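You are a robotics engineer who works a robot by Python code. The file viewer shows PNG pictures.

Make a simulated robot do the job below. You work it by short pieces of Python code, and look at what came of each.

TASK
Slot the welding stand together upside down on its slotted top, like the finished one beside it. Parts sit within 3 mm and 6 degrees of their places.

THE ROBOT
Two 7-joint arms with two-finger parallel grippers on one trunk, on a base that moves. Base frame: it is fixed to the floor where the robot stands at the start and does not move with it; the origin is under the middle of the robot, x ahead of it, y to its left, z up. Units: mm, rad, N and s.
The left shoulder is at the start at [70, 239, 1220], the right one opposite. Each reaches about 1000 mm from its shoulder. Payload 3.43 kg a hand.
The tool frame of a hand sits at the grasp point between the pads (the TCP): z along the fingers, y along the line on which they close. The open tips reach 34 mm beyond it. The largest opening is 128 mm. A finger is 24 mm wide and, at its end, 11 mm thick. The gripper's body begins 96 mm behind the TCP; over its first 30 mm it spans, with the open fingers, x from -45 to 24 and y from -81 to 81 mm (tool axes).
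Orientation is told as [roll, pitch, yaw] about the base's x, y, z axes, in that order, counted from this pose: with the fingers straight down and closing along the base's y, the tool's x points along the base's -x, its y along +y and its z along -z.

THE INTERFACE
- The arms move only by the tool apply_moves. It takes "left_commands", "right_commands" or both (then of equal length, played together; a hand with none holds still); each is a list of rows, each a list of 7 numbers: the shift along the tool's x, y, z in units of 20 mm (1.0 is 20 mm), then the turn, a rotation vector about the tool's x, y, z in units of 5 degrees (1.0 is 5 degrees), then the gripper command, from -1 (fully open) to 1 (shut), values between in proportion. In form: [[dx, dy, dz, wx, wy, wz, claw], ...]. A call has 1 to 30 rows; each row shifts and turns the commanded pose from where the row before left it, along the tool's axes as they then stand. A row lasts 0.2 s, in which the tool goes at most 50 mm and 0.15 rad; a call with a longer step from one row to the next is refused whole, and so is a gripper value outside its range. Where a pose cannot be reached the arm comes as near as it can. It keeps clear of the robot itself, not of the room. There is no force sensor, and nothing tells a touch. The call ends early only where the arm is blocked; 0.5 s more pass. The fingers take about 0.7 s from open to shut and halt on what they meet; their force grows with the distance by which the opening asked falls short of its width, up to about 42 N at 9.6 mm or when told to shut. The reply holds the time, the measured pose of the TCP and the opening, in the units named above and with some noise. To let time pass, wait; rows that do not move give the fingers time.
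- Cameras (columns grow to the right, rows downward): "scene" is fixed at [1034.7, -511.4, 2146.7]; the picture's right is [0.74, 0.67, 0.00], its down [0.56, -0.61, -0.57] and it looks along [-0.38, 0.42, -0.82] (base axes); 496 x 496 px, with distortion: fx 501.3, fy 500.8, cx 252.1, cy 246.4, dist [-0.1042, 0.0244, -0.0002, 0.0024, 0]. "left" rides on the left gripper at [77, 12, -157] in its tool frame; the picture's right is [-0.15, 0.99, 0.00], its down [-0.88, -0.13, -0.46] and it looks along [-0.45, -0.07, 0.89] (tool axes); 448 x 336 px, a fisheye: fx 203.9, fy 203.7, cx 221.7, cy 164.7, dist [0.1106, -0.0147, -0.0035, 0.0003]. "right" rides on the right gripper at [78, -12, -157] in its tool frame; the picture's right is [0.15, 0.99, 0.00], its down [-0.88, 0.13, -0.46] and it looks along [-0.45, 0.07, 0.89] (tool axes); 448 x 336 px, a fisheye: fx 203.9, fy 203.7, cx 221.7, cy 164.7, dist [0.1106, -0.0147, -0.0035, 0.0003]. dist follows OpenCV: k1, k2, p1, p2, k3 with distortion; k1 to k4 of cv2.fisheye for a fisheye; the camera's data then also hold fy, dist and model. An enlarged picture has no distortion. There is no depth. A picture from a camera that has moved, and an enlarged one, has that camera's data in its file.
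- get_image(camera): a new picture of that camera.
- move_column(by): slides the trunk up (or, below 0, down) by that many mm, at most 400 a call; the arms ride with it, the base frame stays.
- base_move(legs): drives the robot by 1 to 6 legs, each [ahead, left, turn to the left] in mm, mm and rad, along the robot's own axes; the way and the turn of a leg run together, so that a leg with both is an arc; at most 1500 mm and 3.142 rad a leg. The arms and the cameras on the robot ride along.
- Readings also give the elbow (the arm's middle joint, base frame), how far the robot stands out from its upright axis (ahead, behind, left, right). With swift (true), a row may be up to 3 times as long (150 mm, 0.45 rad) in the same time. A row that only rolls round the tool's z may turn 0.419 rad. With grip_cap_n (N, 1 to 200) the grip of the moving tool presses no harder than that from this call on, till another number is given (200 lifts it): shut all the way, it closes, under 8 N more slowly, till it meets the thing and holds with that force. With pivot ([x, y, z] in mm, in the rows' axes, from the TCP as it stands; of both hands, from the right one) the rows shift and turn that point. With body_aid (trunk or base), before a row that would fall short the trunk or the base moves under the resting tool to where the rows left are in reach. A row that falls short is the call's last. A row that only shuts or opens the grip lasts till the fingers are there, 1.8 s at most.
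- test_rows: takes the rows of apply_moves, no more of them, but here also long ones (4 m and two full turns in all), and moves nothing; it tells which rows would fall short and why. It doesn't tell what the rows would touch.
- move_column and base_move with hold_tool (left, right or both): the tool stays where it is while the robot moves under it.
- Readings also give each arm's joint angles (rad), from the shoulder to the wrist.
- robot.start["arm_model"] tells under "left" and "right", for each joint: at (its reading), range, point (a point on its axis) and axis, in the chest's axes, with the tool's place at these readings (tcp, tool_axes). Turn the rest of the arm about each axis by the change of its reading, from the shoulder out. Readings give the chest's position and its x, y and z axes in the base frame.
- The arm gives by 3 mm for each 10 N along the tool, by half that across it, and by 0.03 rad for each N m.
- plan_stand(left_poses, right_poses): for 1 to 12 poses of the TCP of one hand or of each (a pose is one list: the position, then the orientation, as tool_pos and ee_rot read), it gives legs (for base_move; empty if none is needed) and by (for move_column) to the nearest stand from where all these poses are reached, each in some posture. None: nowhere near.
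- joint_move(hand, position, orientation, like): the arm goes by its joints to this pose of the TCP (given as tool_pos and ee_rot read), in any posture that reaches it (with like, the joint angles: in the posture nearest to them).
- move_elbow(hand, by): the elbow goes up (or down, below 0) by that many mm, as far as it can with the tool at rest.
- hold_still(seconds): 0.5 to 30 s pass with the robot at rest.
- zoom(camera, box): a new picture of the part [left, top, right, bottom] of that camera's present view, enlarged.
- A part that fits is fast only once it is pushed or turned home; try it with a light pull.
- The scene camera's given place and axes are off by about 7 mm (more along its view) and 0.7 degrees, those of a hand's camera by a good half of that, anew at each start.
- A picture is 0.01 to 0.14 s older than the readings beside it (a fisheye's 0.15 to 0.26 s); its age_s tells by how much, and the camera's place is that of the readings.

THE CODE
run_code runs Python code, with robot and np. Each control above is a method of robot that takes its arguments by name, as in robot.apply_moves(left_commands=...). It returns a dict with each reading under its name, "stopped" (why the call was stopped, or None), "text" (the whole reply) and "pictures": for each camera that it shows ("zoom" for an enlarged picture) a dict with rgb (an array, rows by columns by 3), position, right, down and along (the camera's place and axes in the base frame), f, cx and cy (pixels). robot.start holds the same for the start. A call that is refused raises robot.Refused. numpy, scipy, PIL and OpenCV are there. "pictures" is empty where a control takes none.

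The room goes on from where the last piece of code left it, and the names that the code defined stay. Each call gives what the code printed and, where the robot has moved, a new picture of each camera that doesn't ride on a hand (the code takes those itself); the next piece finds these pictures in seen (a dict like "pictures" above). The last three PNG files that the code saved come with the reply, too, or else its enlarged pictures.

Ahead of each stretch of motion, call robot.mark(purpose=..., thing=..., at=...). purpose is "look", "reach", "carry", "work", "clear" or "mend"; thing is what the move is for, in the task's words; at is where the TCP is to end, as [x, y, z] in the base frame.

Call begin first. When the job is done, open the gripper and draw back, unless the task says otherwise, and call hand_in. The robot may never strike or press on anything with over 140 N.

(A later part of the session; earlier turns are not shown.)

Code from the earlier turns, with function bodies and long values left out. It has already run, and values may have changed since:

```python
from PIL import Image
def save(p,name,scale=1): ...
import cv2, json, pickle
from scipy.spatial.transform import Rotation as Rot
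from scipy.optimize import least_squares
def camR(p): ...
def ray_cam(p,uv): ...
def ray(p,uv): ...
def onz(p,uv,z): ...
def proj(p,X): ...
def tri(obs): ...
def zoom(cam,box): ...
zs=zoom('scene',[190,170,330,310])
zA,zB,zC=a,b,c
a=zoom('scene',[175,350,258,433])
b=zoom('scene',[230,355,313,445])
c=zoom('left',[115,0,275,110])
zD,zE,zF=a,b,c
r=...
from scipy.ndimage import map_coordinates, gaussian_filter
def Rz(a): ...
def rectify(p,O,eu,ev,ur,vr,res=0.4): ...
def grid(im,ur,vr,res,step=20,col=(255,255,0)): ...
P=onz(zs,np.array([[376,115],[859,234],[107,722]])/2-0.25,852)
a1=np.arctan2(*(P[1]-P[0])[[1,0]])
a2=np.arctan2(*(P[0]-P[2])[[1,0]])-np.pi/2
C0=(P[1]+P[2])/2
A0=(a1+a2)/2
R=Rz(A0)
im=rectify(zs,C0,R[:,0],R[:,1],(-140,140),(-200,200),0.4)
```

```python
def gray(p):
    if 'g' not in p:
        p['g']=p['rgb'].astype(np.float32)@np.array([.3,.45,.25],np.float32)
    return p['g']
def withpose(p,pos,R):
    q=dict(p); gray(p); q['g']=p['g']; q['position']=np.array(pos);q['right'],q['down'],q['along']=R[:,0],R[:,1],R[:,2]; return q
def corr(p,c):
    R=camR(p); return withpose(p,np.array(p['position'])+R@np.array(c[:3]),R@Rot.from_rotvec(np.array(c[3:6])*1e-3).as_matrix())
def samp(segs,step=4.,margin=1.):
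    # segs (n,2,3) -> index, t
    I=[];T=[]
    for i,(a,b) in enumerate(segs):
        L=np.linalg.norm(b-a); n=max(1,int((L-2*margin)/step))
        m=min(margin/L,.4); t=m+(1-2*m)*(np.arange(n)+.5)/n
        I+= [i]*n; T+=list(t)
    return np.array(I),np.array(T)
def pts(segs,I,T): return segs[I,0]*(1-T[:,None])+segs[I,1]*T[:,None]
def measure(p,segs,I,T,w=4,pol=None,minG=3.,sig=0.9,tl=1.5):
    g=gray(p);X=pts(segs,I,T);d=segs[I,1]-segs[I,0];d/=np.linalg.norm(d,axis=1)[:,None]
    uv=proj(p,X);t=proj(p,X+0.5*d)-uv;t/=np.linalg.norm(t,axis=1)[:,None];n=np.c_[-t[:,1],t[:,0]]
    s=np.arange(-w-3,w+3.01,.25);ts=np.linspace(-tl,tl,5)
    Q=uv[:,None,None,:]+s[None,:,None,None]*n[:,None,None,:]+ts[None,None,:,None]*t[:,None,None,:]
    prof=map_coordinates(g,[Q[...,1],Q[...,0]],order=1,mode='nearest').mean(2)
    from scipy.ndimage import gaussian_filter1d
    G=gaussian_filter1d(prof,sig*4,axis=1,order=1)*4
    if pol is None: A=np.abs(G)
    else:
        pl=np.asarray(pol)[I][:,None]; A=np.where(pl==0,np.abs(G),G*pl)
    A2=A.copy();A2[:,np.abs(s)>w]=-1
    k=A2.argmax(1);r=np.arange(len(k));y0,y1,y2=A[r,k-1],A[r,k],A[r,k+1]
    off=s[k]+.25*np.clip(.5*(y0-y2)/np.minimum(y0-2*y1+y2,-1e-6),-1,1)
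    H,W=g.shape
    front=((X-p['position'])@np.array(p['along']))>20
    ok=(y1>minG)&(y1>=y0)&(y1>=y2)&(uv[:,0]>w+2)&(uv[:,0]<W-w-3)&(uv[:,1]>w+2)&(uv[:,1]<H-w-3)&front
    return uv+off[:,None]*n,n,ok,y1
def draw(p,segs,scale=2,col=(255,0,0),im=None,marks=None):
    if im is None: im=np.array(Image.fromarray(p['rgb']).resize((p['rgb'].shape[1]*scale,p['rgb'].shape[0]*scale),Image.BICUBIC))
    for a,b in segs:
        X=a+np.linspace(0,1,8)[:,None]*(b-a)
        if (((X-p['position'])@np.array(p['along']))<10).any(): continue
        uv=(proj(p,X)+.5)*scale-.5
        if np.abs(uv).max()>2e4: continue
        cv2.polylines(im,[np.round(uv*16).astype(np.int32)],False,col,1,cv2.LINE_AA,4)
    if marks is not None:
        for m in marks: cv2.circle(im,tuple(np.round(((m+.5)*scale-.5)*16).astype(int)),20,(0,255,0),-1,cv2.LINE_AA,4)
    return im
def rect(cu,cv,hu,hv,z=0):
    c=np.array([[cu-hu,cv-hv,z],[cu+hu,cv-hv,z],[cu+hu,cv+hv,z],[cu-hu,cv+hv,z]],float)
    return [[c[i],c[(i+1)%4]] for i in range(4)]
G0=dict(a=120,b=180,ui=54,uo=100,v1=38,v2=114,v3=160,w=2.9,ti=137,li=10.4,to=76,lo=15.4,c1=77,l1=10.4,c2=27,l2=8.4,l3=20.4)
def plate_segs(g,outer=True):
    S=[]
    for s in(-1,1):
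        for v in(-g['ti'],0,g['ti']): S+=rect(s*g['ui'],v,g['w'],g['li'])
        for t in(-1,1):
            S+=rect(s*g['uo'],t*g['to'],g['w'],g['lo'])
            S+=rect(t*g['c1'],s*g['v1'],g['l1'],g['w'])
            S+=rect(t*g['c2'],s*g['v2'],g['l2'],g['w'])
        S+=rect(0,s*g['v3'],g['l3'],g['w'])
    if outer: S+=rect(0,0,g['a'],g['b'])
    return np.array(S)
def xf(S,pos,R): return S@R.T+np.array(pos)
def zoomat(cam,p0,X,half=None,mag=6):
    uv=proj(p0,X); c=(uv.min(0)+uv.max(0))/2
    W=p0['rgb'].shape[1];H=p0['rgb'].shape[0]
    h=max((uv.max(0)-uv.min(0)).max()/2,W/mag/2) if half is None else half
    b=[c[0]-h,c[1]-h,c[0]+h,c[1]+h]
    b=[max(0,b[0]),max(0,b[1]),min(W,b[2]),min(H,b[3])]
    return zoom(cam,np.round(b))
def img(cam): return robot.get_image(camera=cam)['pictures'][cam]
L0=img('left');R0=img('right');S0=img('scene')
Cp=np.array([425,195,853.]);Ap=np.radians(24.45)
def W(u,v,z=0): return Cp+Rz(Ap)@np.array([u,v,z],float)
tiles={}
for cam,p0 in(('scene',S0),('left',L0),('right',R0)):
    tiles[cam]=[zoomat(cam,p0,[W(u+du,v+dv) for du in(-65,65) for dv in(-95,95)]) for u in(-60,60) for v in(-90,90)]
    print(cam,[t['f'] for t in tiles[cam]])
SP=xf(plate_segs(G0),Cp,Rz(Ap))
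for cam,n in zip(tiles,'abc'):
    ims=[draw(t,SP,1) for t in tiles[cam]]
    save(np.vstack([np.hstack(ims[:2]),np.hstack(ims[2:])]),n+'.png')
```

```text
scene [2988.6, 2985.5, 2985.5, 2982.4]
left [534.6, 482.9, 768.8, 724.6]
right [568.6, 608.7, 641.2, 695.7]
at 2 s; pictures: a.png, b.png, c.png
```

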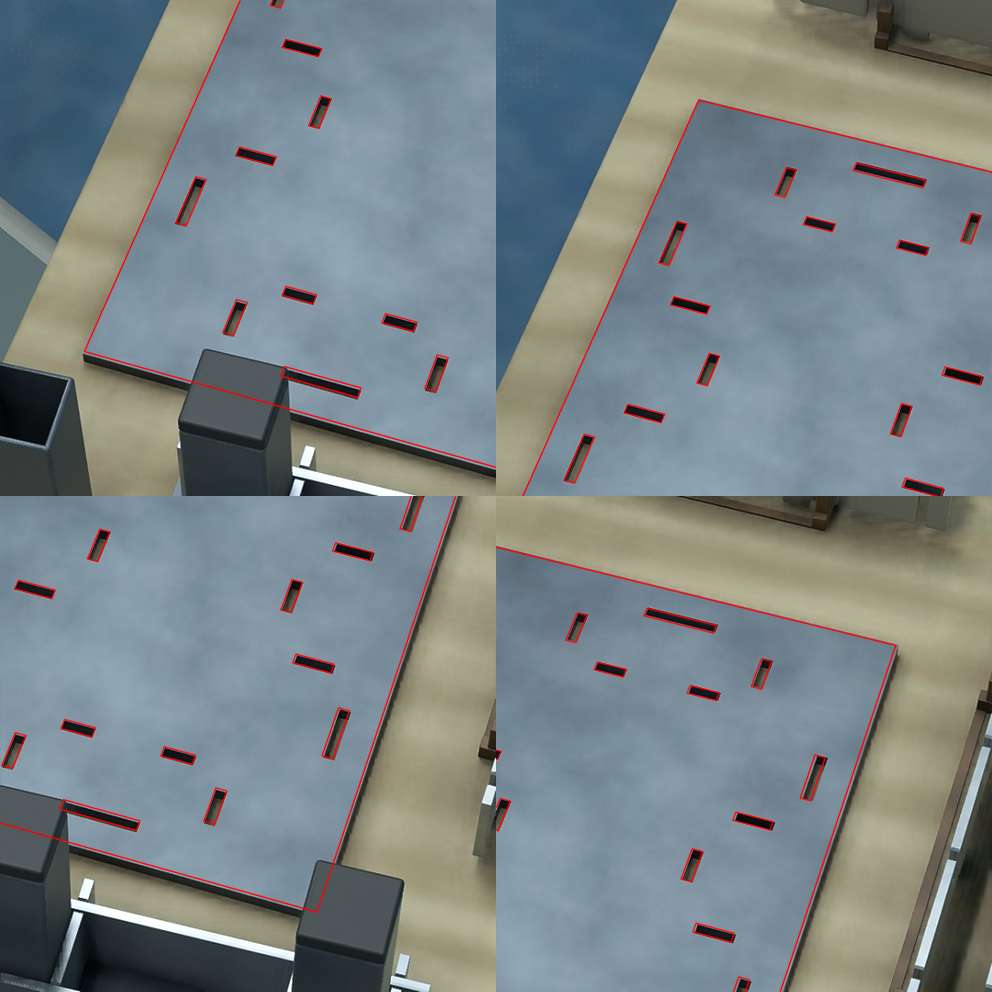

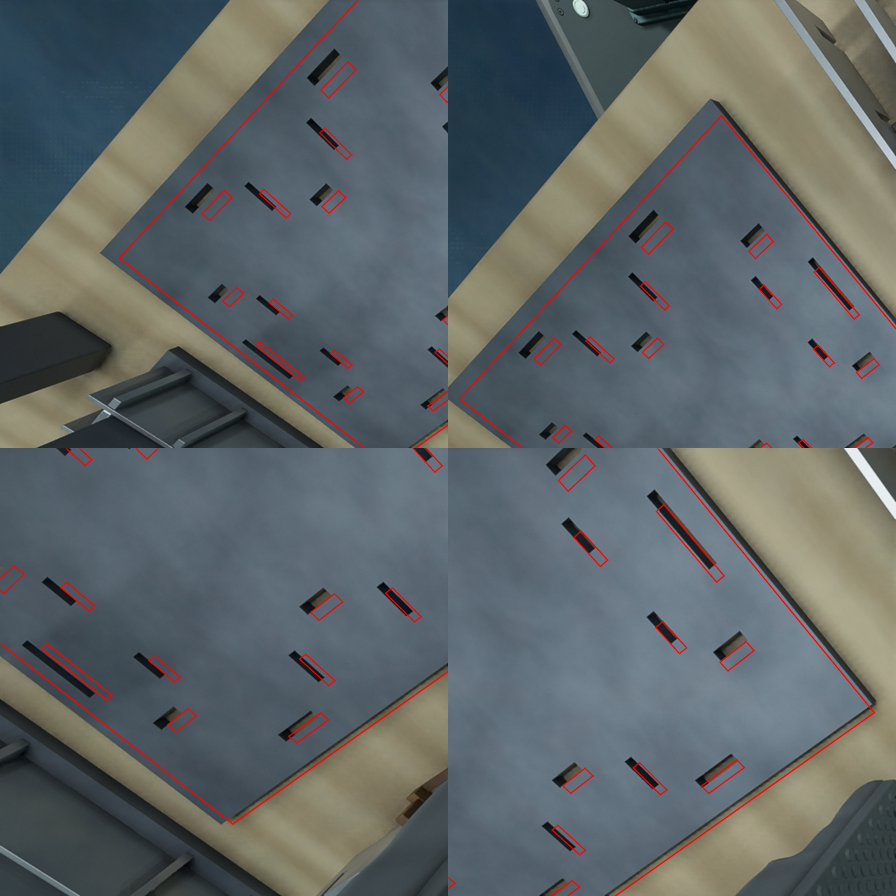

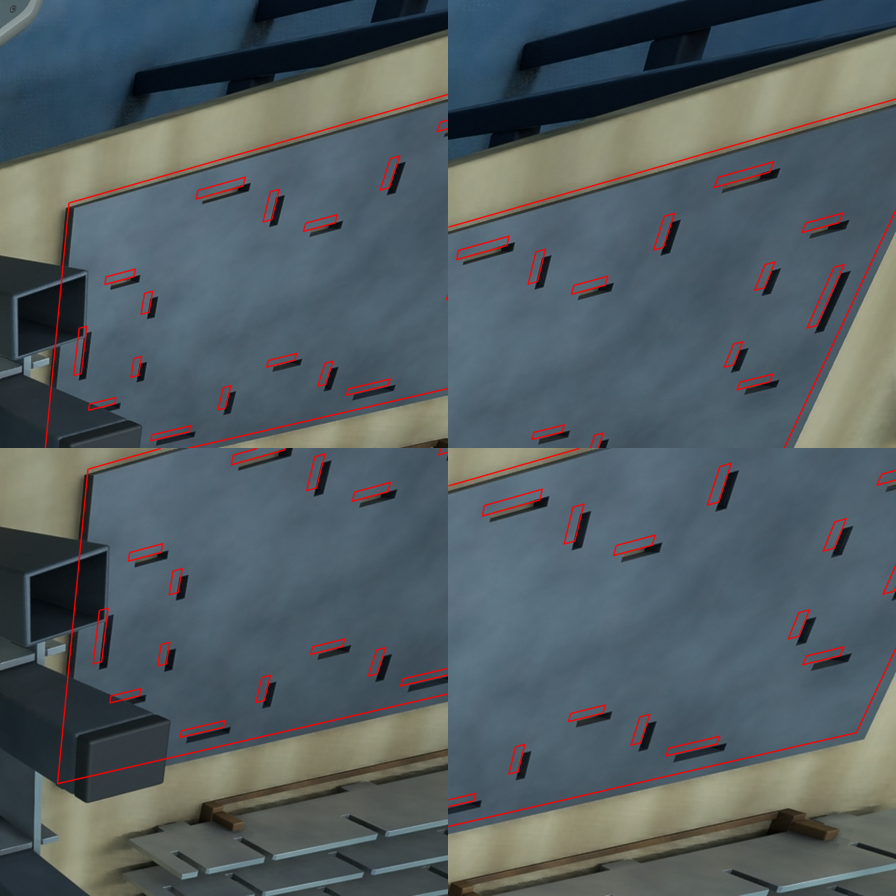

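```python
def efit(fn,x0,ws=(5,3,2),sig0=None,step=3.,margin=1.,fs=0.4,minG=2.5,verbose=False,extra=None,xprior=None):
    """fn(x)-> list of (pic,segs,pol[,visfn]); sig0: prior sigmas"""
    x=np.array(x0,float);xp=np.array(x0 if xprior is None else xprior,float)
    for w in ws:
        V=fn(x);M=[]
        for v in V:
            p,S,pol=v[:3]
            I,T=samp(S,step,margin)
            q,n,ok,st=measure(p,S,I,T,w,pol,minG)
            if len(v)>3 and v[3] is not None: ok&=v[3](p,pts(S,I,T))
            M.append((I[ok],T[ok],q[ok],n[ok]))
        def res(x,pr=True):
            r=[((proj(v[0],pts(v[1],I,T))-q)*n).sum(1) if len(I) else np.zeros(0) for v,(I,T,q,n) in zip(fn(x),M)]
            return r
        f=max(fs,w/4)
        def res2(x):
            r=np.concatenate(res(x)); r=np.sign(r)*f*np.sqrt(np.log1p((r/f)**2))/0.4
            if sig0 is not None: r=np.r_[r,(x-xp)/np.array(sig0)]
            if extra is not None: r=np.r_[r,extra(x)]
            return r
        o=least_squares(res2,x,diff_step=None,x_scale=1.,max_nfev=25); x=o.x
    rs=res(x);r=np.concatenate(rs)
    try: sd=np.sqrt(np.diag(np.linalg.inv(o.jac.T@o.jac)))
    except: sd=None
    info=dict(n=[len(a) for a in rs],mad=[float(np.median(np.abs(a))) if len(a) else 0 for a in rs],sd=sd,M=M,rs=rs)
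    if verbose: print('n',info['n'],'mad',np.round(info['mad'],2))
    return x,info
def score(p,S,pol,d=1.2):
    I,T=samp(S,3.,1.);g=gray(p);X=pts(S,I,T);dd=S[I,1]-S[I,0];dd/=np.linalg.norm(dd,axis=1)[:,None]
    uv=proj(p,X);t=proj(p,X+.5*dd)-uv;t/=np.linalg.norm(t,axis=1)[:,None];n=np.c_[-t[:,1],t[:,0]]
    f=lambda Q:map_coordinates(g,[Q[:,1],Q[:,0]],order=1,mode='nearest')
    G=f(uv+d*n)-f(uv-d*n);pl=np.asarray(pol)[I]
    return np.clip(np.where(pl==0,np.abs(G),G*pl),-40,40).sum()
SL=plate_segs(G0,False);POL=np.ones(len(SL))
off={}
for cam in tiles:
    best=max(((sum(score(t,xf(SL,Cp+[dx,dy,0],Rz(Ap)),POL,2) for t in tiles[cam]),dx,dy) for dx in range(-12,13,2) for dy in range(-12,13,2)))
    off[cam]=best[1:];print(cam,best)
keys=[k for k in G0 if k not in('v3',)]
def pose6(x,C,A): return C+Rz(A)@np.array(x[:3]),Rz(A)@Rot.from_rotvec(np.array(x[3:6])*1e-3).as_matrix()
def fn(x):
    g=dict(G0);g.update(zip(keys,x[18:]));S=plate_segs(g);pol=np.r_[POL,np.zeros(4)];V=[]
    for i,cam in enumerate(tiles):
        Sw=xf(S,*pose6(x[6*i:6*i+6],Cp,Ap))
        V+=[(t,Sw,pol) for t in tiles[cam]]
    return V
x0=np.r_[np.concatenate([np.r_[Rz(Ap).T@np.r_[off[c],0],0,0,0] for c in tiles]),[G0[k] for k in keys]]
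x,info=efit(fn,x0,ws=(5,4,3,2,2),sig0=np.r_[[10,10,10,20,20,20]*3,np.ones(len(keys))*2],verbose=True)
print(x[:18].reshape(3,6));print(info['sd'][:18].reshape(3,6));print(dict(zip(keys,np.round(x[18:],2).tolist())))
xp0=x.copy()
V=fn(x)
for j,n in enumerate('abc'):
    ims=[draw(v[0],v[1],1) for v in V[4*j:4*j+4]]
    save(np.vstack([np.hstack(ims[:2]),np.hstack(ims[2:])]),n+'.png')
```

```text
scene (np.float64(26009.911613464355), 0, 0)
left (np.float64(9904.891960144043), -6, -4)
right (np.float64(27456.646842956543), 4, 8)
n [242, 327, 296, 301, 354, 363, 222, 253, 347, 259, 273, 264] mad [0.15 0.11 0.13 0.12 0.07 0.05 0.11 0.08 0.15 0.21 0.16 0.15]
[[ 1.92 -5.23  7.22  0.7  -1.48 -1.07]
 [-4.56  5.52  9.1  -5.33  3.83  1.75]
 [ 1.73 -1.34  6.08 -5.79 -5.01 -2.96]]
[[0.08 0.25 0.37 0.4  0.32 0.13]
 [0.03 0.08 0.1  0.26 0.28 0.12]
 [0.07 0.14 0.13 0.24 0.24 0.19]]
{'a': 120.19, 'b': 180.05, 'ui': 53.79, 'uo': 100.16, 'v1': 37.99, 'v2': 113.69, 'w': 2.8, 'ti': 137.01, 'li': 10.29, 'to': 75.99, 'lo': 15.28, 'c1': 77.13, 'l1': 10.3, 'c2': 27.04, 'l2': 8.33, 'l3': 20.33}
at 2 s; pictures: a.png, b.png, c.png
```

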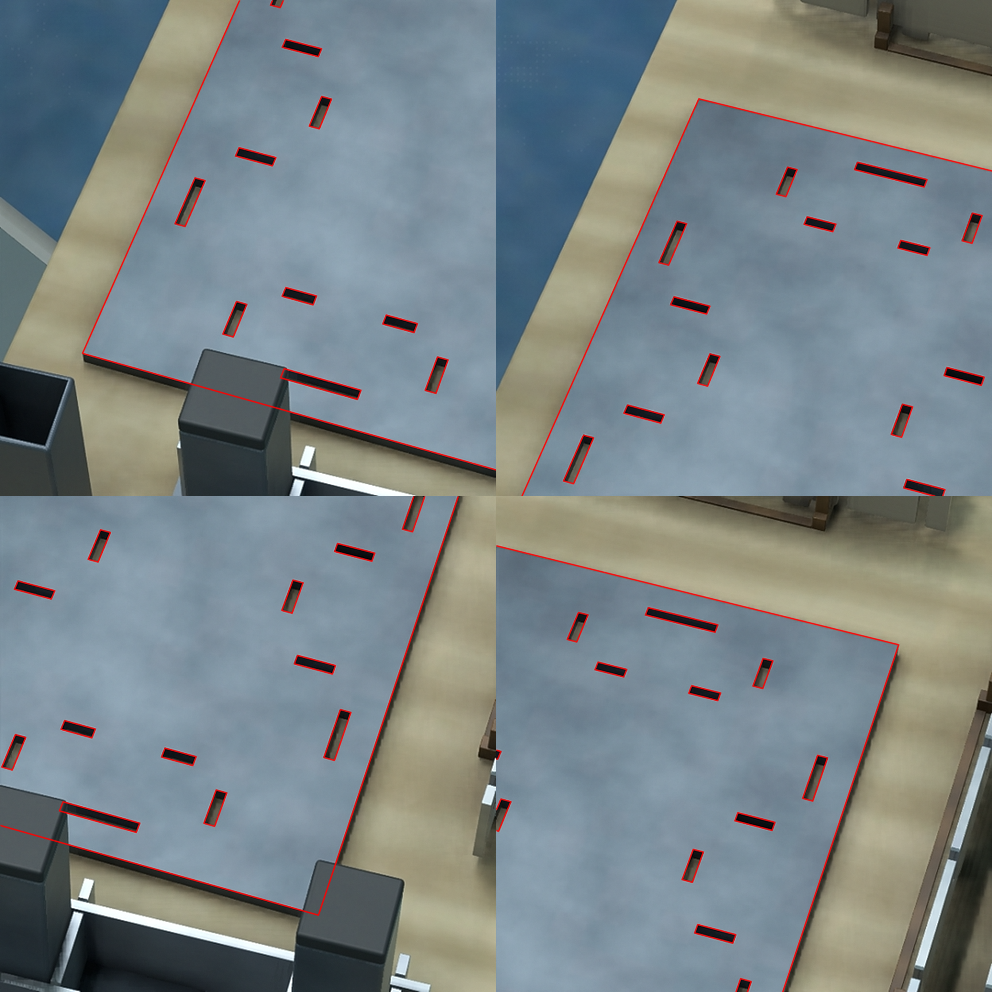

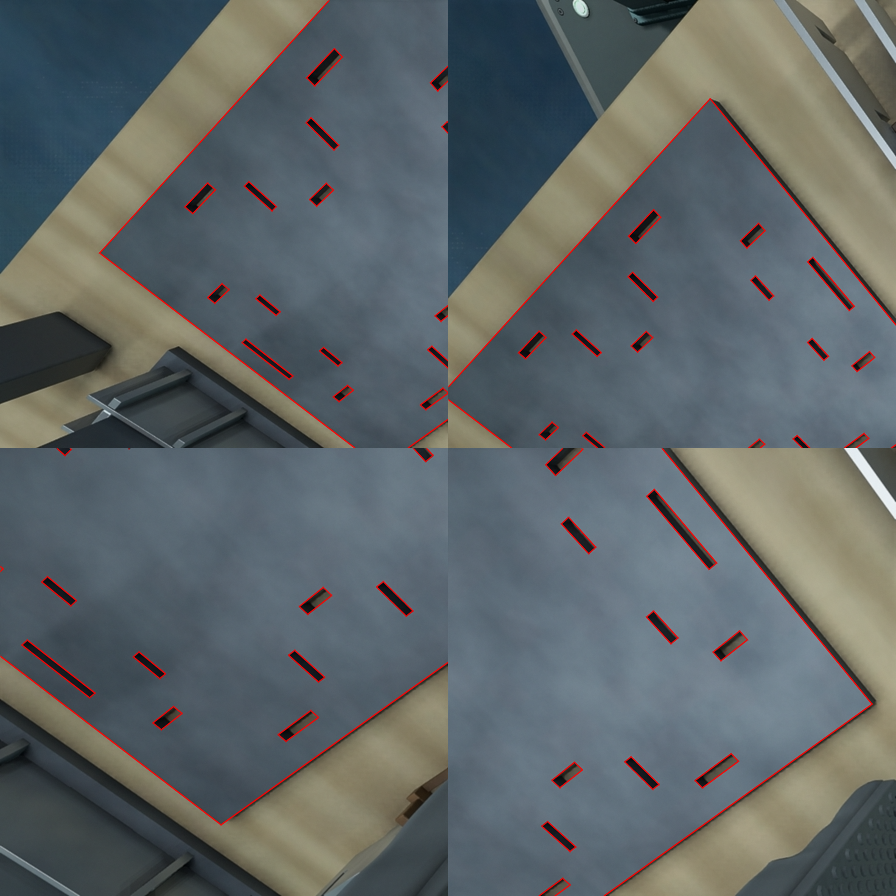

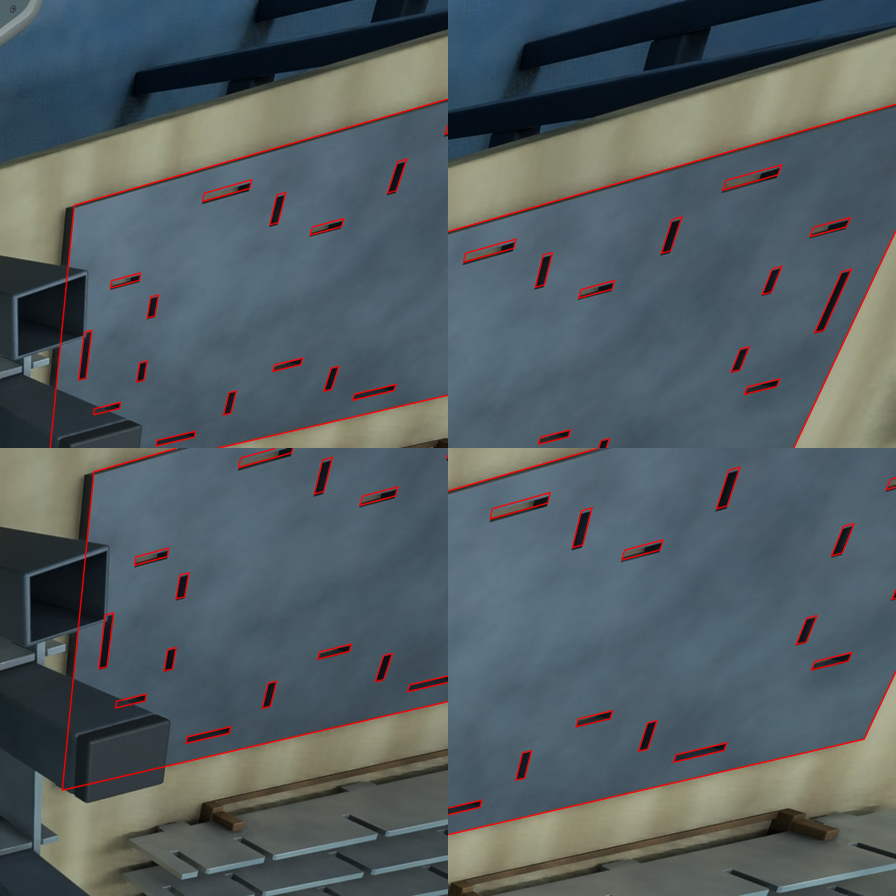

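```python
G=dict(a=120,b=180,ui=53.7,uo=100.1,v1=38,v2=113.65,v3=160,w=2.8,ti=136.9,li=10.3,to=75.9,lo=15.3,c1=77,l1=10.3,c2=27,l2=8.3,l3=20.3)
SPL=plate_segs(G);POLP=np.r_[POL,np.zeros(4)]
def toP(p,T):
    C,R=T; return withpose(p,R.T@(np.array(p['position'])-C),R.T@camR(p))
TP={}
for i,cam in enumerate(tiles):
    f=lambda x:[(t,xf(SPL,*pose6(x,Cp,Ap)),POLP) for t in tiles[cam]]
    x,info=efit(f,xp0[6*i:6*i+6],ws=(2,2),verbose=True);TP[cam]=pose6(x,Cp,Ap);print(x)
PS=toP(S0,TP['scene']);PL=toP(L0,TP['left']);PR=toP(R0,TP['right'])
print(PS['position'],PL['position'],PR['position'])
sP=lambda p:toP(p,TP['scene']);lP=lambda p:toP(p,TP['left']);rP=lambda p:toP(p,TP['right'])
h=lambda x,y:[x/2-.25,y/2-.25]
# cross rack ends (scene z1 / left zF)
zx=sP(zoom('scene',[250,115,335,200]));zf=lP(zoom('left',[115,0,275,110]))
for a,b in [((822,682),(435,770)),((851,594),(511,717)),((879,509),(593,659)),((907,425),(679,599)),((934,345),(769,536))]:
    print('cross end',tri([(zx,h(*a)),(zf,h(*b))]))
zb=sP(zB);za=rP(zoom('right',[375,150,448,225]))
for a,b in [((233,779),(167,444)),((333,805),(155,507)),((434,832),(142,566)),((536,860),(131,620))]:
    print('long end',tri([(zb,h(*a)),(za,h(*b))]))
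print('long bottom',tri([(zb,h(213,851)),(za,h(73,380))]))
zc=sP(zC)
print('cap',tri([(zc,h(612,135)),(za,h(356,607))]),tri([(zc,h(711,166)),(za,h(366,627))]))
```

```text
n [242, 327, 296, 302] mad [0.13 0.11 0.12 0.11]
[ 2.25 -6.3   8.8  -0.7  -0.92 -0.72]
n [349, 362, 231, 258] mad [0.07 0.07 0.1  0.08]
[-4.44  5.87  9.55 -4.43  4.4   1.4 ]
n [346, 259, 270, 263] mad [0.16 0.23 0.19 0.15]
[ 1.47 -1.85  6.54 -6.44 -5.57 -3.48]
[ 262.22 -889.81 1284.03] [106.37 359.07 405.92] [-231.41 -524.35  449.2 ]
cross end (array([124.66, 269.64,  52.72]), [np.float64(0.08934062265226074), np.float64(0.08934062265229632)])
cross end (array([124.74, 305.18,  53.71]), [np.float64(0.003681825949187525), np.float64(0.0036818259491625646)])
cross end (array([124.68, 341.47,  53.48]), [np.float64(0.07235211564835312), np.float64(0.07235211564840353)])
cross end (array([124.79, 377.37,  54.07]), [np.float64(0.14786869299535751), np.float64(0.14786869299541536)])
cross end (array([124.91, 412.95,  54.07]), [np.float64(0.19463606111384416), np.float64(0.1946360611138411)])
long end (array([ 186.67, -123.13,   50.09]), [np.float64(0.28942793084302315), np.float64(0.2894279308430113)])
long end (array([ 222.57, -122.77,   50.28]), [np.float64(0.2991185524393055), np.float64(0.2991185524393352)])
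long end (array([ 258.61, -122.61,   50.05]), [np.float64(0.4465380304975144), np.float64(0.446538030497488)])
long end (array([ 294.68, -121.75,   49.  ]), [np.float64(0.17867389632408118), np.float64(0.17867389632421374)])
long bottom (array([ 184.26, -124.54,    2.08]), [np.float64(0.13160444115066885), np.float64(0.13160444115057648)])
cap (array([346.62,  16.45,  28.61]), [np.float64(7.347960917344163), np.float64(7.347960917344182)]) (array([384.82,  36.15,  10.64]), [np.float64(0.432008343267776), np.float64(0.4320083432678697)])
at 2 s; pictures: 045_zoom.png, 046_zoom.png, 047_zoom.png
```

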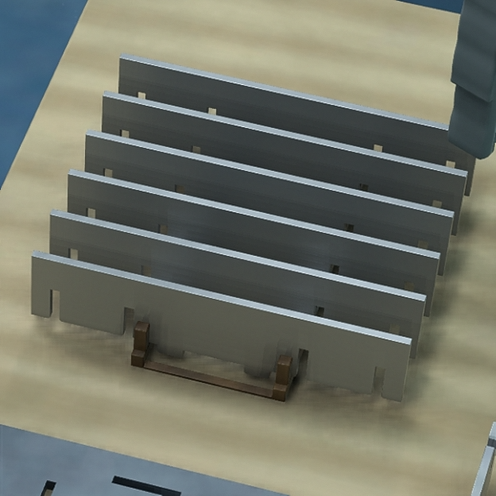

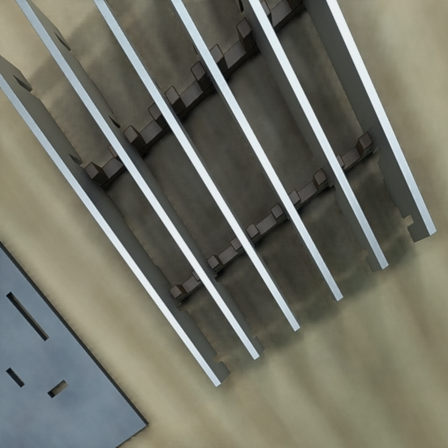

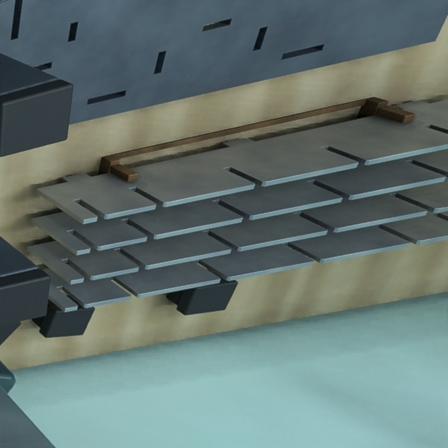

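```python
e=onz(zx,[h(64,512),h(822,688)],53.5);print(e)
d=(e[1]-e[0]);print(np.linalg.norm(d),np.degrees(np.arctan2(d[1],d[0])));d/=np.linalg.norm(d)
O=e.mean(0)*[1,1,0]
im1=grid(rectify(zx,O,d,[0,0,1],(-125,125),(-15,65),.25),(-125,125),(-15,65),.25,10)
e2=onz(zb,[h(224,779),h(441,63)],50);print(e2)
d2=(e2[1]-e2[0]);print(np.linalg.norm(d2),np.degrees(np.arctan2(d2[1],d2[0])));d2/=np.linalg.norm(d2)
O2=e2.mean(0)*[1,1,0]
za1=rP(zoomat('right',PR,[O2-170*d2,O2+[0,0,50]+0*d2],mag=9));za2=rP(zoomat('right',PR,[O2,O2+[0,0,50]+170*d2],mag=9))
print(za1['f'],za2['f'])
im2=grid(rectify(za1,O2,d2,[0,0,1],(-185,65),(-15,65),.25),(-185,65),(-15,65),.25,10)
im3=grid(rectify(za2,O2,d2,[0,0,1],(-65,185),(-15,65),.25),(-65,185),(-15,65),.25,10)
save(np.vstack([im1,im2,im3]),'a.png')
```

```text
[[-103.94  265.93   53.5 ]
 [ 125.39  266.65   53.5 ]]
229.32312783060098 0.18003311953030673
[[ 183.57 -123.72   50.  ]
 [ 182.88  225.85   50.  ]]
349.57165263581265 90.1126316402095
886.7 1238.0
at 2 s; pictures: a.png
```

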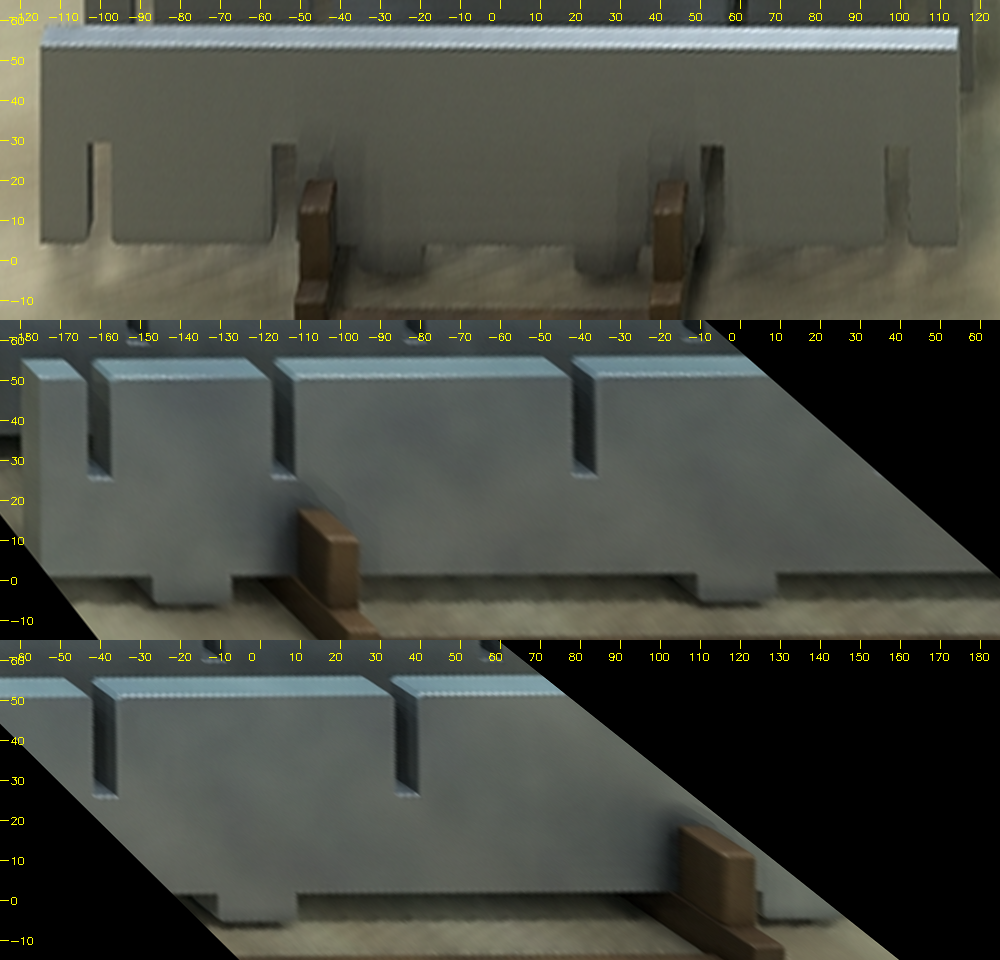

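```python
f1=zoom('left',[70,130,180,240]);f2=zoom('left',[275,110,385,220]);f3=zoom('scene',[305,70,388,153])
save(np.hstack([f1['rgb'],f2['rgb']]),'a.png',1.5);save(f3,'b.png',2)
f4=zoom('scene',[55,280,145,370]);save(f4,'c.png',2)
```

```text
at 2 s; pictures: a.png, b.png, c.png
```

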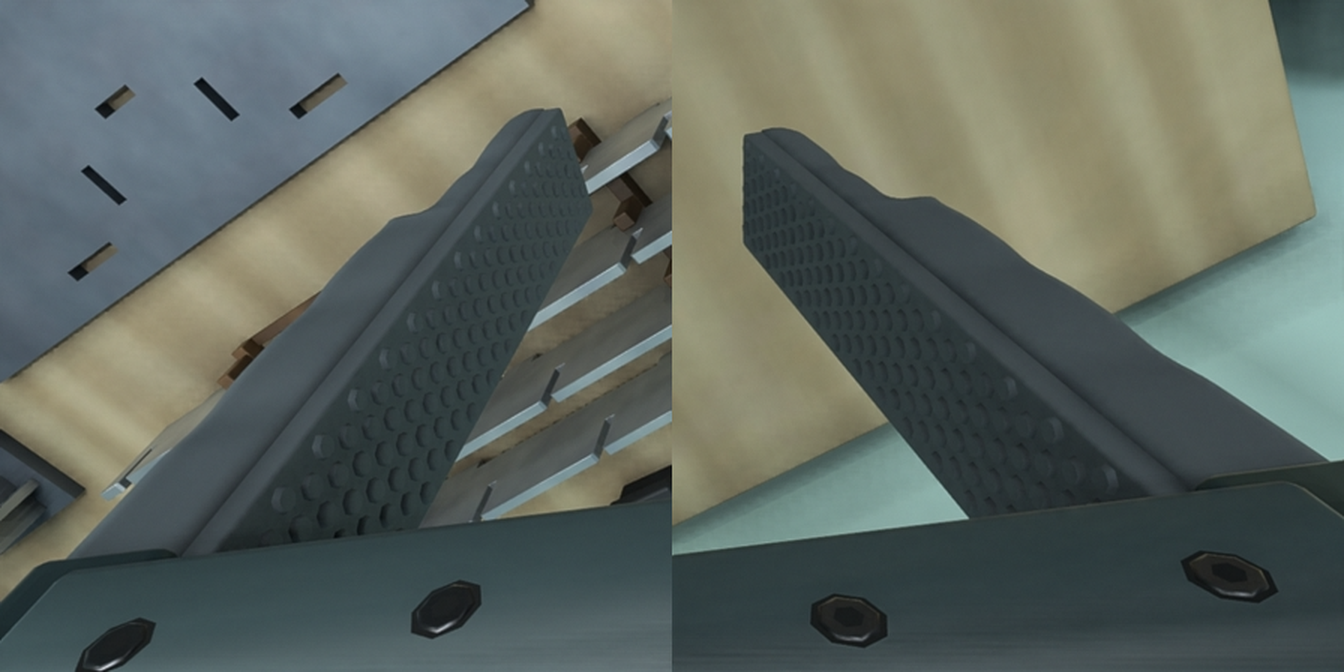

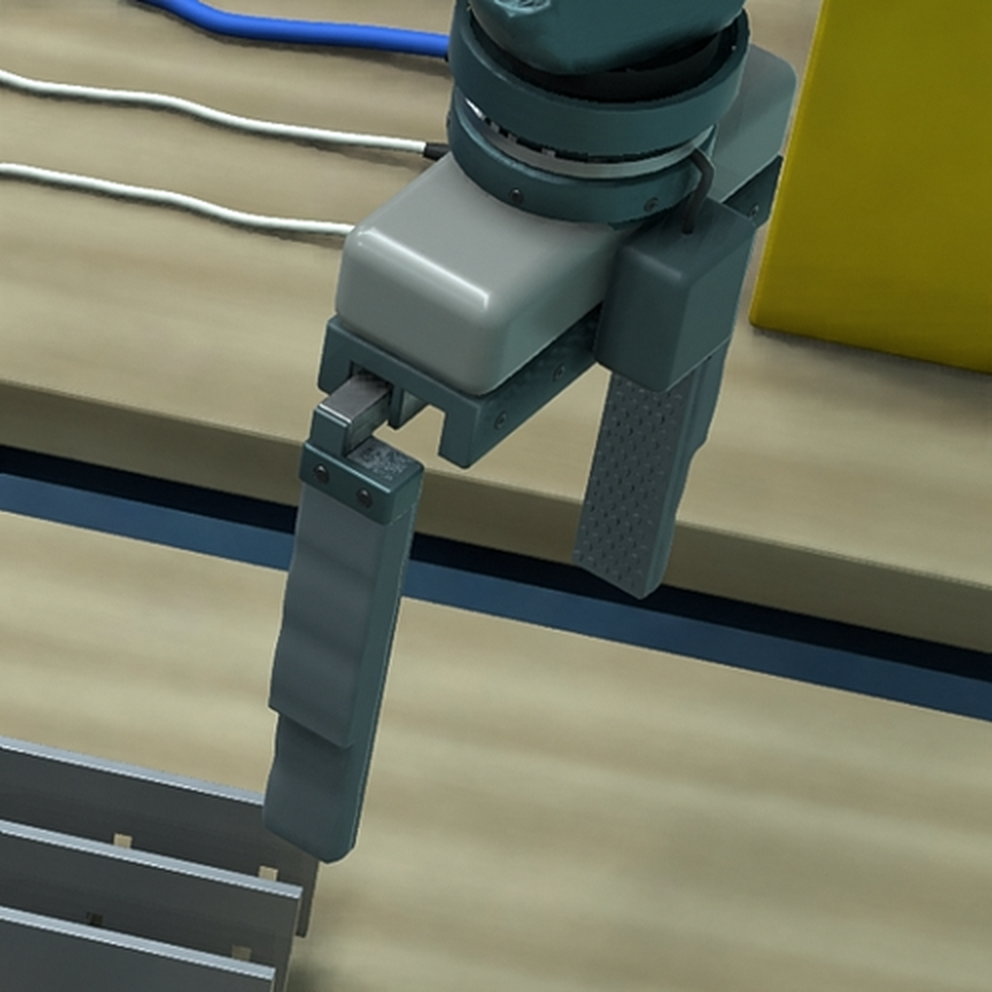

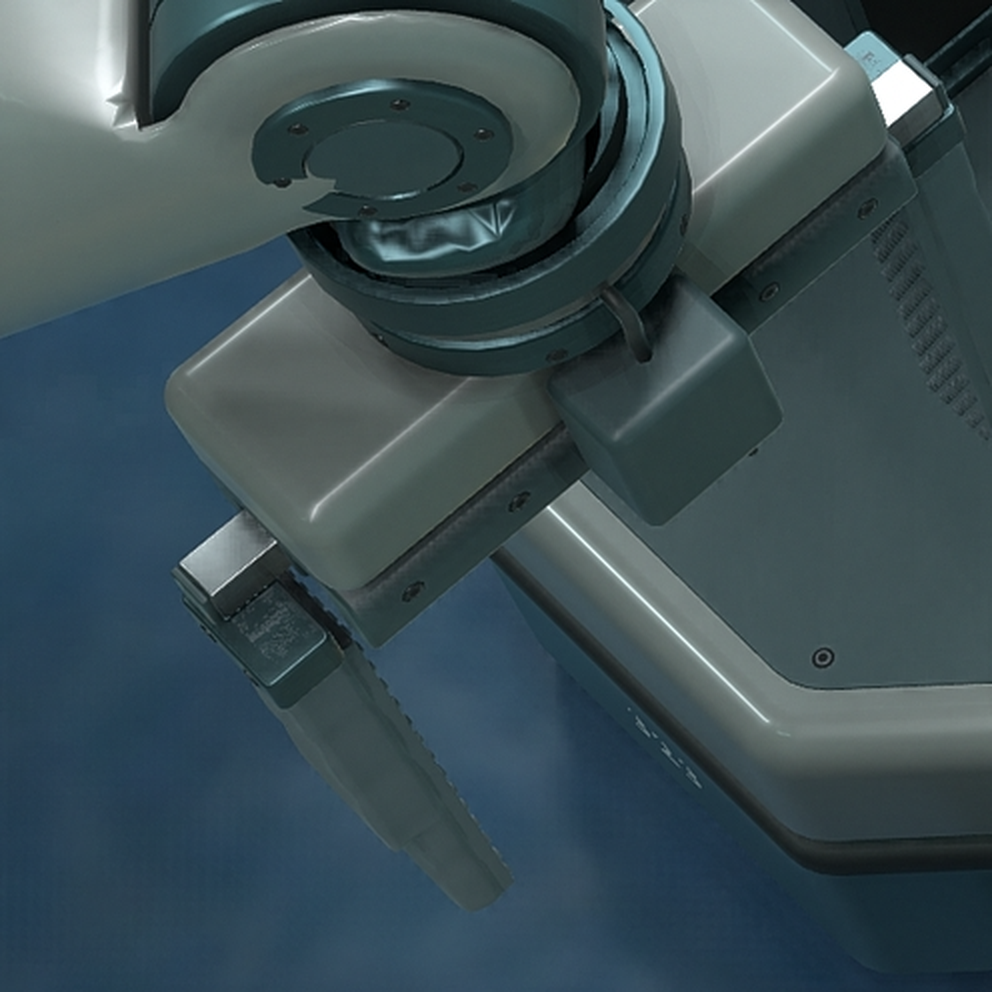

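```python
RT0=np.diag([-1.,1,-1])
def rpy2R(e): return Rot.from_euler('xyz',e).as_matrix()@RT0
def R2rpy(R): return Rot.from_matrix(R@RT0).as_euler('xyz')
def yawR(a): return Rz(a)@RT0
def nomcam(hand):
    s=1 if hand=='left' else -1
    p=dict(right=[-0.1455*s,0.9894,0],down=[-0.881,-0.1295*s,-0.4548],along=[-0.4496,-0.0665*s,0.8907])
    return np.array([77.5,12.*s,-157]),camR(p)
MOUNT={h_:nomcam(h_) for h_ in('left','right')}
tL=lambda p:withpose(p,*MOUNT['left'])
print(onz(tL(f1),np.array([[560,107],[592,205]])/1.5,34),onz(tL(f2),np.array([[71,134],[71,245]])/1.5,34))
# rib model: local x along the length, y thickness, z up from the bottom edge
HT=2.5;RH=50.;TD=7.5
TABS=dict(inner=[(-136.9,10),(0,10),(136.9,10)],outer=[(-75.9,15),(75.9,15)],c1=[(-77,10),(77,10)],c2=[(-27,8),(27,8)],c3=[(0,20)])
NV=[-160,-113.65,-38,38,113.65,160];NU=[-100.1,-53.7,53.7,100.1]
def top_rects(long,z=RH):
    if not long: return rect(0,0,115,HT,z)
    e=[-175]+[v+s*4.0 for v in NV for s in(-1,1)]+[175];S=[]
    for a,b in zip(e[::2],e[1::2]): S+=rect((a+b)/2,0,(b-a)/2,HT,z)
    return S
def ribpose(x): # u,v,z,yaw(deg),roll(mrad about length),pitch(mrad)
    return np.array(x[:3]),Rz(np.radians(x[3]))@Rot.from_rotvec([x[4]*1e-3,x[5]*1e-3,0]).as_matrix()
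zl1=sP(zoomat('scene',PS,[[180,-130,50],[300,60,50]]));zl2=sP(zoomat('scene',PS,[[180,40,50],[300,230,50]]))
zl3=lP(zoomat('left',PL,[[180,130,50],[300,230,50],[180,230,50]]));zl4=rP(zoomat('right',PR,[[180,-130,50],[300,-130,50],[180,20,50],[300,20,50]]))
TL=np.array(top_rects(True));TC=np.array(top_rects(False))
def fn(x):
    S=np.concatenate([xf(TL,*ribpose([x[i],x[4+i],x[8],90+x[9],0,x[10]])) for i in range(4)])
    return [(p,S,-np.ones(len(S))) for p in(zl1,zl2,zl3,zl4)]
x,info=efit(fn,[186,222,258,294,51,51,51,51,1,0.1,0],ws=(4,3,2),sig0=[3]*9+[1,10],verbose=True);print(x);xl=x
V=fn(x);ims=[draw(v[0],v[1],1) for v in V];save(np.vstack([np.hstack(ims[:2]),np.pad(np.hstack(ims[2:]),((0,0),(0,96),(0,0)))]),'a.png')
zc2=lP(zoom('left',[60,0,230,60]))
def fn(x):
    S=np.concatenate([xf(TC,*ribpose([x[i],x[6+i],x[12],x[13],0,x[14]])) for i in range(6)])
    return [(p,S,-np.ones(len(S))) for p in(zx,zf,zc2)]
x,info=efit(fn,[10.5]*6+[269+36*i for i in range(6)]+[3.5,0.1,0],ws=(4,3,2),sig0=[3]*13+[1,10],verbose=True);print(x);xc=x
V=fn(x);ims=[draw(v[0],v[1],1)[:448] for v in V];save(np.hstack(ims),'b.png')
```

```text
[[ 15.37 -62.95  34.  ]
 [ -7.52 -62.63  34.  ]] [[16.34 69.56 34.  ]
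 [-7.98 69.74 34.  ]]
n [568, 573, 198, 589] mad [0.14 0.19 1.85 0.31]
[185.95 221.97 258.01 294.    51.49  51.46  51.51  51.46   0.47  -0.02  -4.82]
n [879, 710, 711] mad [0.1  0.14 0.09]
[  9.92  10.06  10.07  10.     9.94  10.21 270.08 306.06 342.08 378.1  414.14 450.07   1.74  -0.03  -0.7 ]
at 2 s; pictures: a.png, b.png
```

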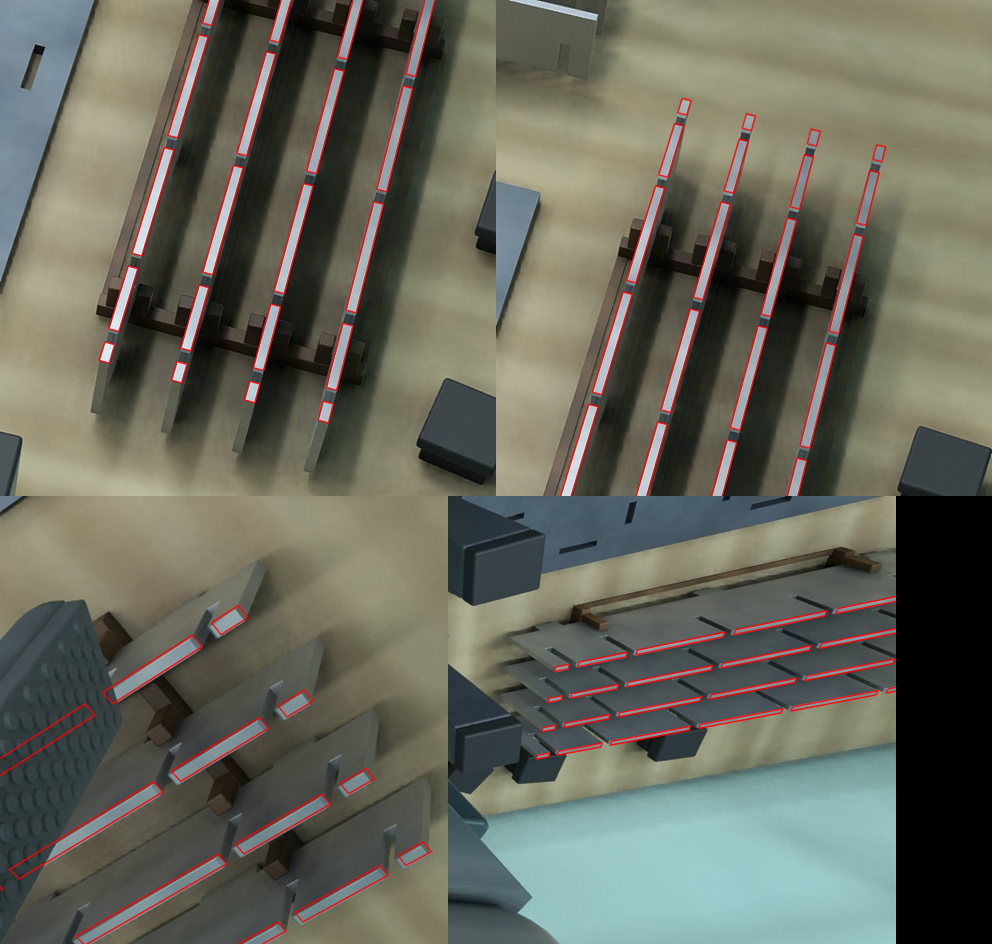

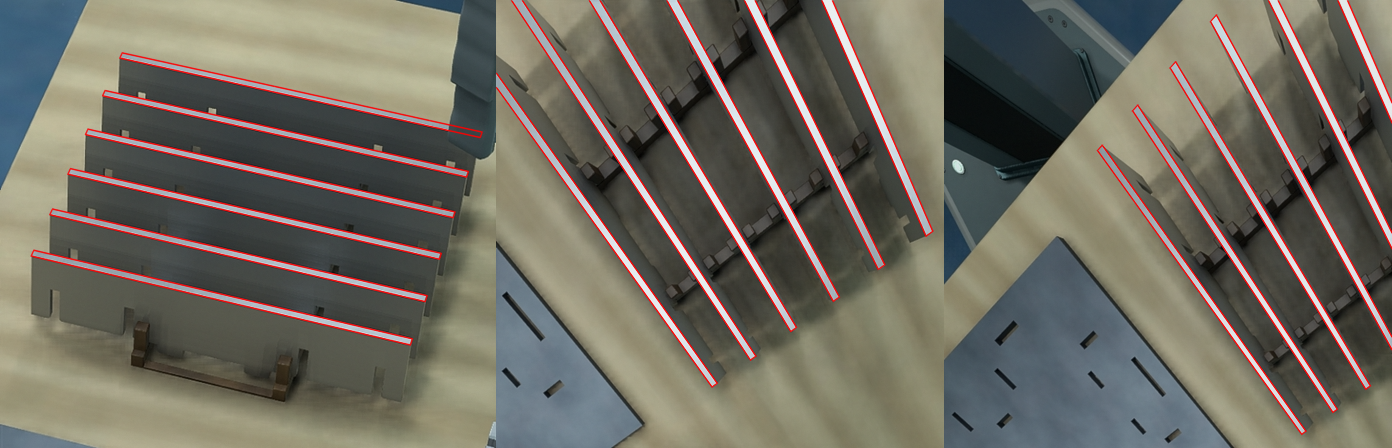

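```python
from scipy.spatial.transform import Slerp
CB=np.array([422.8,195.1,859.5]);AB=np.radians(24.47)   # plate frame in the base frame (first estimate)
def B(u,v,z): return CB+Rz(AB)@np.array([u,v,z],float)
def BR(deg): return yawR(AB+np.radians(deg))
def claw(w): return float(np.clip(1-2*w/128.,-1,1))
ST={'last':r}
def meas(hand,r=None):
    r=r or ST['last']; return np.array(r[hand+'_tool_pos'],float),rpy2R(r[hand+'_ee_rot'])
CMD={h_:meas(h_) for h_ in('left','right')};GR={'left':-1.,'right':-1.}
def path(p0,R0,wps,blend=30.,vmax=42.,wmax=0.135,acc=16.,vend=None):
    """wps: list of (pos,R[,vlimit]); returns list of (pos,R,frac)"""
    P=[np.array(p0,float)]+[np.array(w[0],float) for w in wps];Rs=[R0]+[w[1] for w in wps]
    VL=[(w[2] if len(w)>2 and w[2] else vmax) for w in wps]
    n=len(wps);L=np.array([max(np.linalg.norm(P[i+1]-P[i]),np.linalg.norm(Rot.from_matrix(Rs[i].T@Rs[i+1]).as_rotvec())*vmax/wmax,1e-6) for i in range(n)])
    cum=np.r_[0,np.cumsum(L)];sl=Slerp(cum,Rot.from_matrix(np.array(Rs)));PA=np.array(P)
    lin=lambda s:np.array([np.interp(s,cum,PA[:,k]) for k in range(3)])
    bl=blend if hasattr(blend,'__len__') else [blend]*n
    def at(s):
        s=min(max(s,0),cum[-1])
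        for i in range(1,n):
            b=min(bl[i-1],L[i-1]*.5,L[i]*.5)
            if b>1e-3 and abs(s-cum[i])<b:
                t=(s-cum[i]+b)/(2*b);sa,sb=cum[i]-b,cum[i]+b
                p=(1-t)**2*lin(sa)+2*t*(1-t)*P[i]+t*t*lin(sb)
                ra=(sl(cum[i]).inv()*sl(sa)).as_rotvec();rb=(sl(cum[i]).inv()*sl(sb)).as_rotvec()
                return p,(sl(cum[i])*Rot.from_rotvec((1-t)**2*ra+t*t*rb)).as_matrix()
        return lin(s),sl(s).as_matrix()
    ss=np.linspace(0,cum[-1],600);ds=ss[1]-ss[0]
    v=np.array([VL[min(np.searchsorted(cum,s,side='right')-1,n-1)] for s in ss],float);v[0]=v[-1]=min(2.,v[0],v[-1])
    for i in range(1,len(v)): v[i]=min(v[i],np.sqrt(v[i-1]**2+2*acc*ds))
    for i in range(len(v)-2,-1,-1): v[i]=min(v[i],np.sqrt(v[i+1]**2+2*acc*ds))
    t=np.r_[0,np.cumsum(2*ds/(v[1:]+v[:-1]))];N=max(1,int(np.ceil(t[-1])))
    sk=np.interp(np.arange(1,N+1)*t[-1]/N,t,ss)
    return [at(s)+(float(np.interp(s,cum,np.arange(n+1))),) for s in sk]
def torows(p,R,poses,grips):
    rows=[]
    for (q,Q,_),g in zip(poses,grips):
        rows.append([*(R.T@(q-p)/20.),*(np.degrees(Rot.from_matrix(R.T@Q).as_rotvec())/5.),g]);p,R=q,Q
    return [[float(a) for a in r_] for r_ in rows]
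def test(hand,poses):
    p,R=CMD[hand];rows=torows(p,R,[(a,b,0) for a,b in poses],[0]*len(poses))
    return robot.test_rows(**{hand+'_commands':rows})['text']
print(test('left',[(B(186,51,100),BR(-90)),(B(186,51,60),BR(-90)),(B(186,51,130),BR(-90)),(B(-54,0,130),BR(-90)),(B(-54,0,55),BR(-90)),(B(-100,0,55),BR(-90)),(B(294,51,60),BR(-90))]))
print(test('left',[(B(10,270,60),BR(0)),(B(10,450,60),BR(0)),(B(0,160,120),BR(0)),(B(0,160,60),BR(0)),(B(0,-160,120),BR(0)),(B(0,-160,60),BR(0))]))
```

```text
left hand would fall short: row 5, 6 (row 5: joint 1, 2, 4 at its end (1 is at the shoulder); short by 14.0 mm and 0.0 rad; another posture of the arm reaches the last pose; with body_aid the robot looks for a place from which the rows are in reach)
left hand would fall short: row 3, 4, 5, 6 (row 3: joint 4 at its end (1 is at the shoulder); short by 88.0 mm and 0.0 rad; another posture of the arm reaches the last pose; with body_aid the robot looks for a place from which the rows are in reach)
at 2 s; pictures: scene
```

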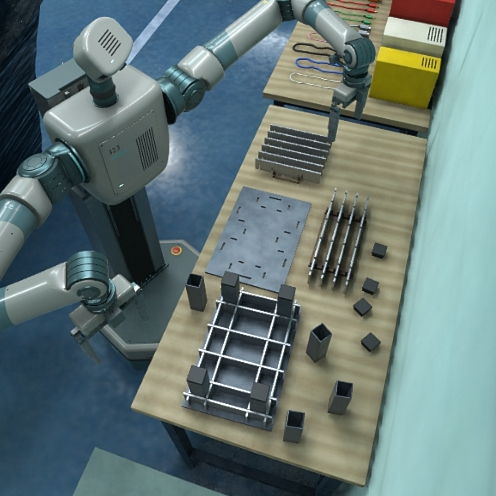

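```python
zE_=sP(zE);zD_=sP(zD)
TZ=-8.
# leg 4 (zE): bottom front corners on the table, top front corners
b=onz(zE_,[h(619,944),h(790,971)],TZ);print(b,np.linalg.norm(b[1]-b[0]))
for bb,uv in zip(b,[(650,787),(837,813)]):
    zz=np.arange(60,160,.1);e=np.linalg.norm(proj(zE_,np.c_[np.tile(bb[:2],(len(zz),1)),zz])-h(*uv),axis=1);print(zz[e.argmin()],e.min())
for nm,uv in dict(L1=(194.7,280),L2=(319.3,330.5),L3=(342.5,388.5),L4=(295,418)).items(): print(nm,onz(PS,uv,112))
for uv in [(675,112),(604,394),(542,560),(608,840)]: print('cap',onz(zc,h(*uv),12))
print('table',onz(PS,[(131,407),(368,487),(428,140),(272,104)],TZ))
print('fin',onz(zD_,[h(85,665)],0),onz(zE_,[h(496,833)],0))
a=zoom('scene',[100,220,240,400]);b=zoom('scene',[120,380,400,496]);c=zoom('right',[140,0,448,200])
save(a,'a.png',2);save(b,'b.png',2);save(c,'c.png',2)
```

```text
[[ 241.39 -581.54   -8.  ]
 [ 280.49 -575.06   -8.  ]] 39.629705586674525
127.60000000000096 0.7648331163723139
129.500000000001 1.80394480394765
L1 [[-102.8  -275.56  112.  ]]
L2 [[ 255.36 -316.97  112.  ]]
L3 [[ 345.31 -448.52  112.  ]]
L4 [[ 255.6  -551.39  112.  ]]
cap [[367.17  55.6   12.  ]]
cap [[363.82 -79.5   12.  ]]
cap [[ 355.01 -155.52   12.  ]]
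cap [[ 397.56 -256.54   12.  ]]
table [[-157.24 -623.81   -8.  ]
 [ 467.16 -625.44   -8.  ]
 [ 460.22  619.26   -8.  ]
 [-151.03  628.9    -8.  ]]
fin [[ -32.3  -580.54    0.  ]] [[ 207.57 -568.61    0.  ]]
at 2 s; pictures: a.png, b.png, c.png
```

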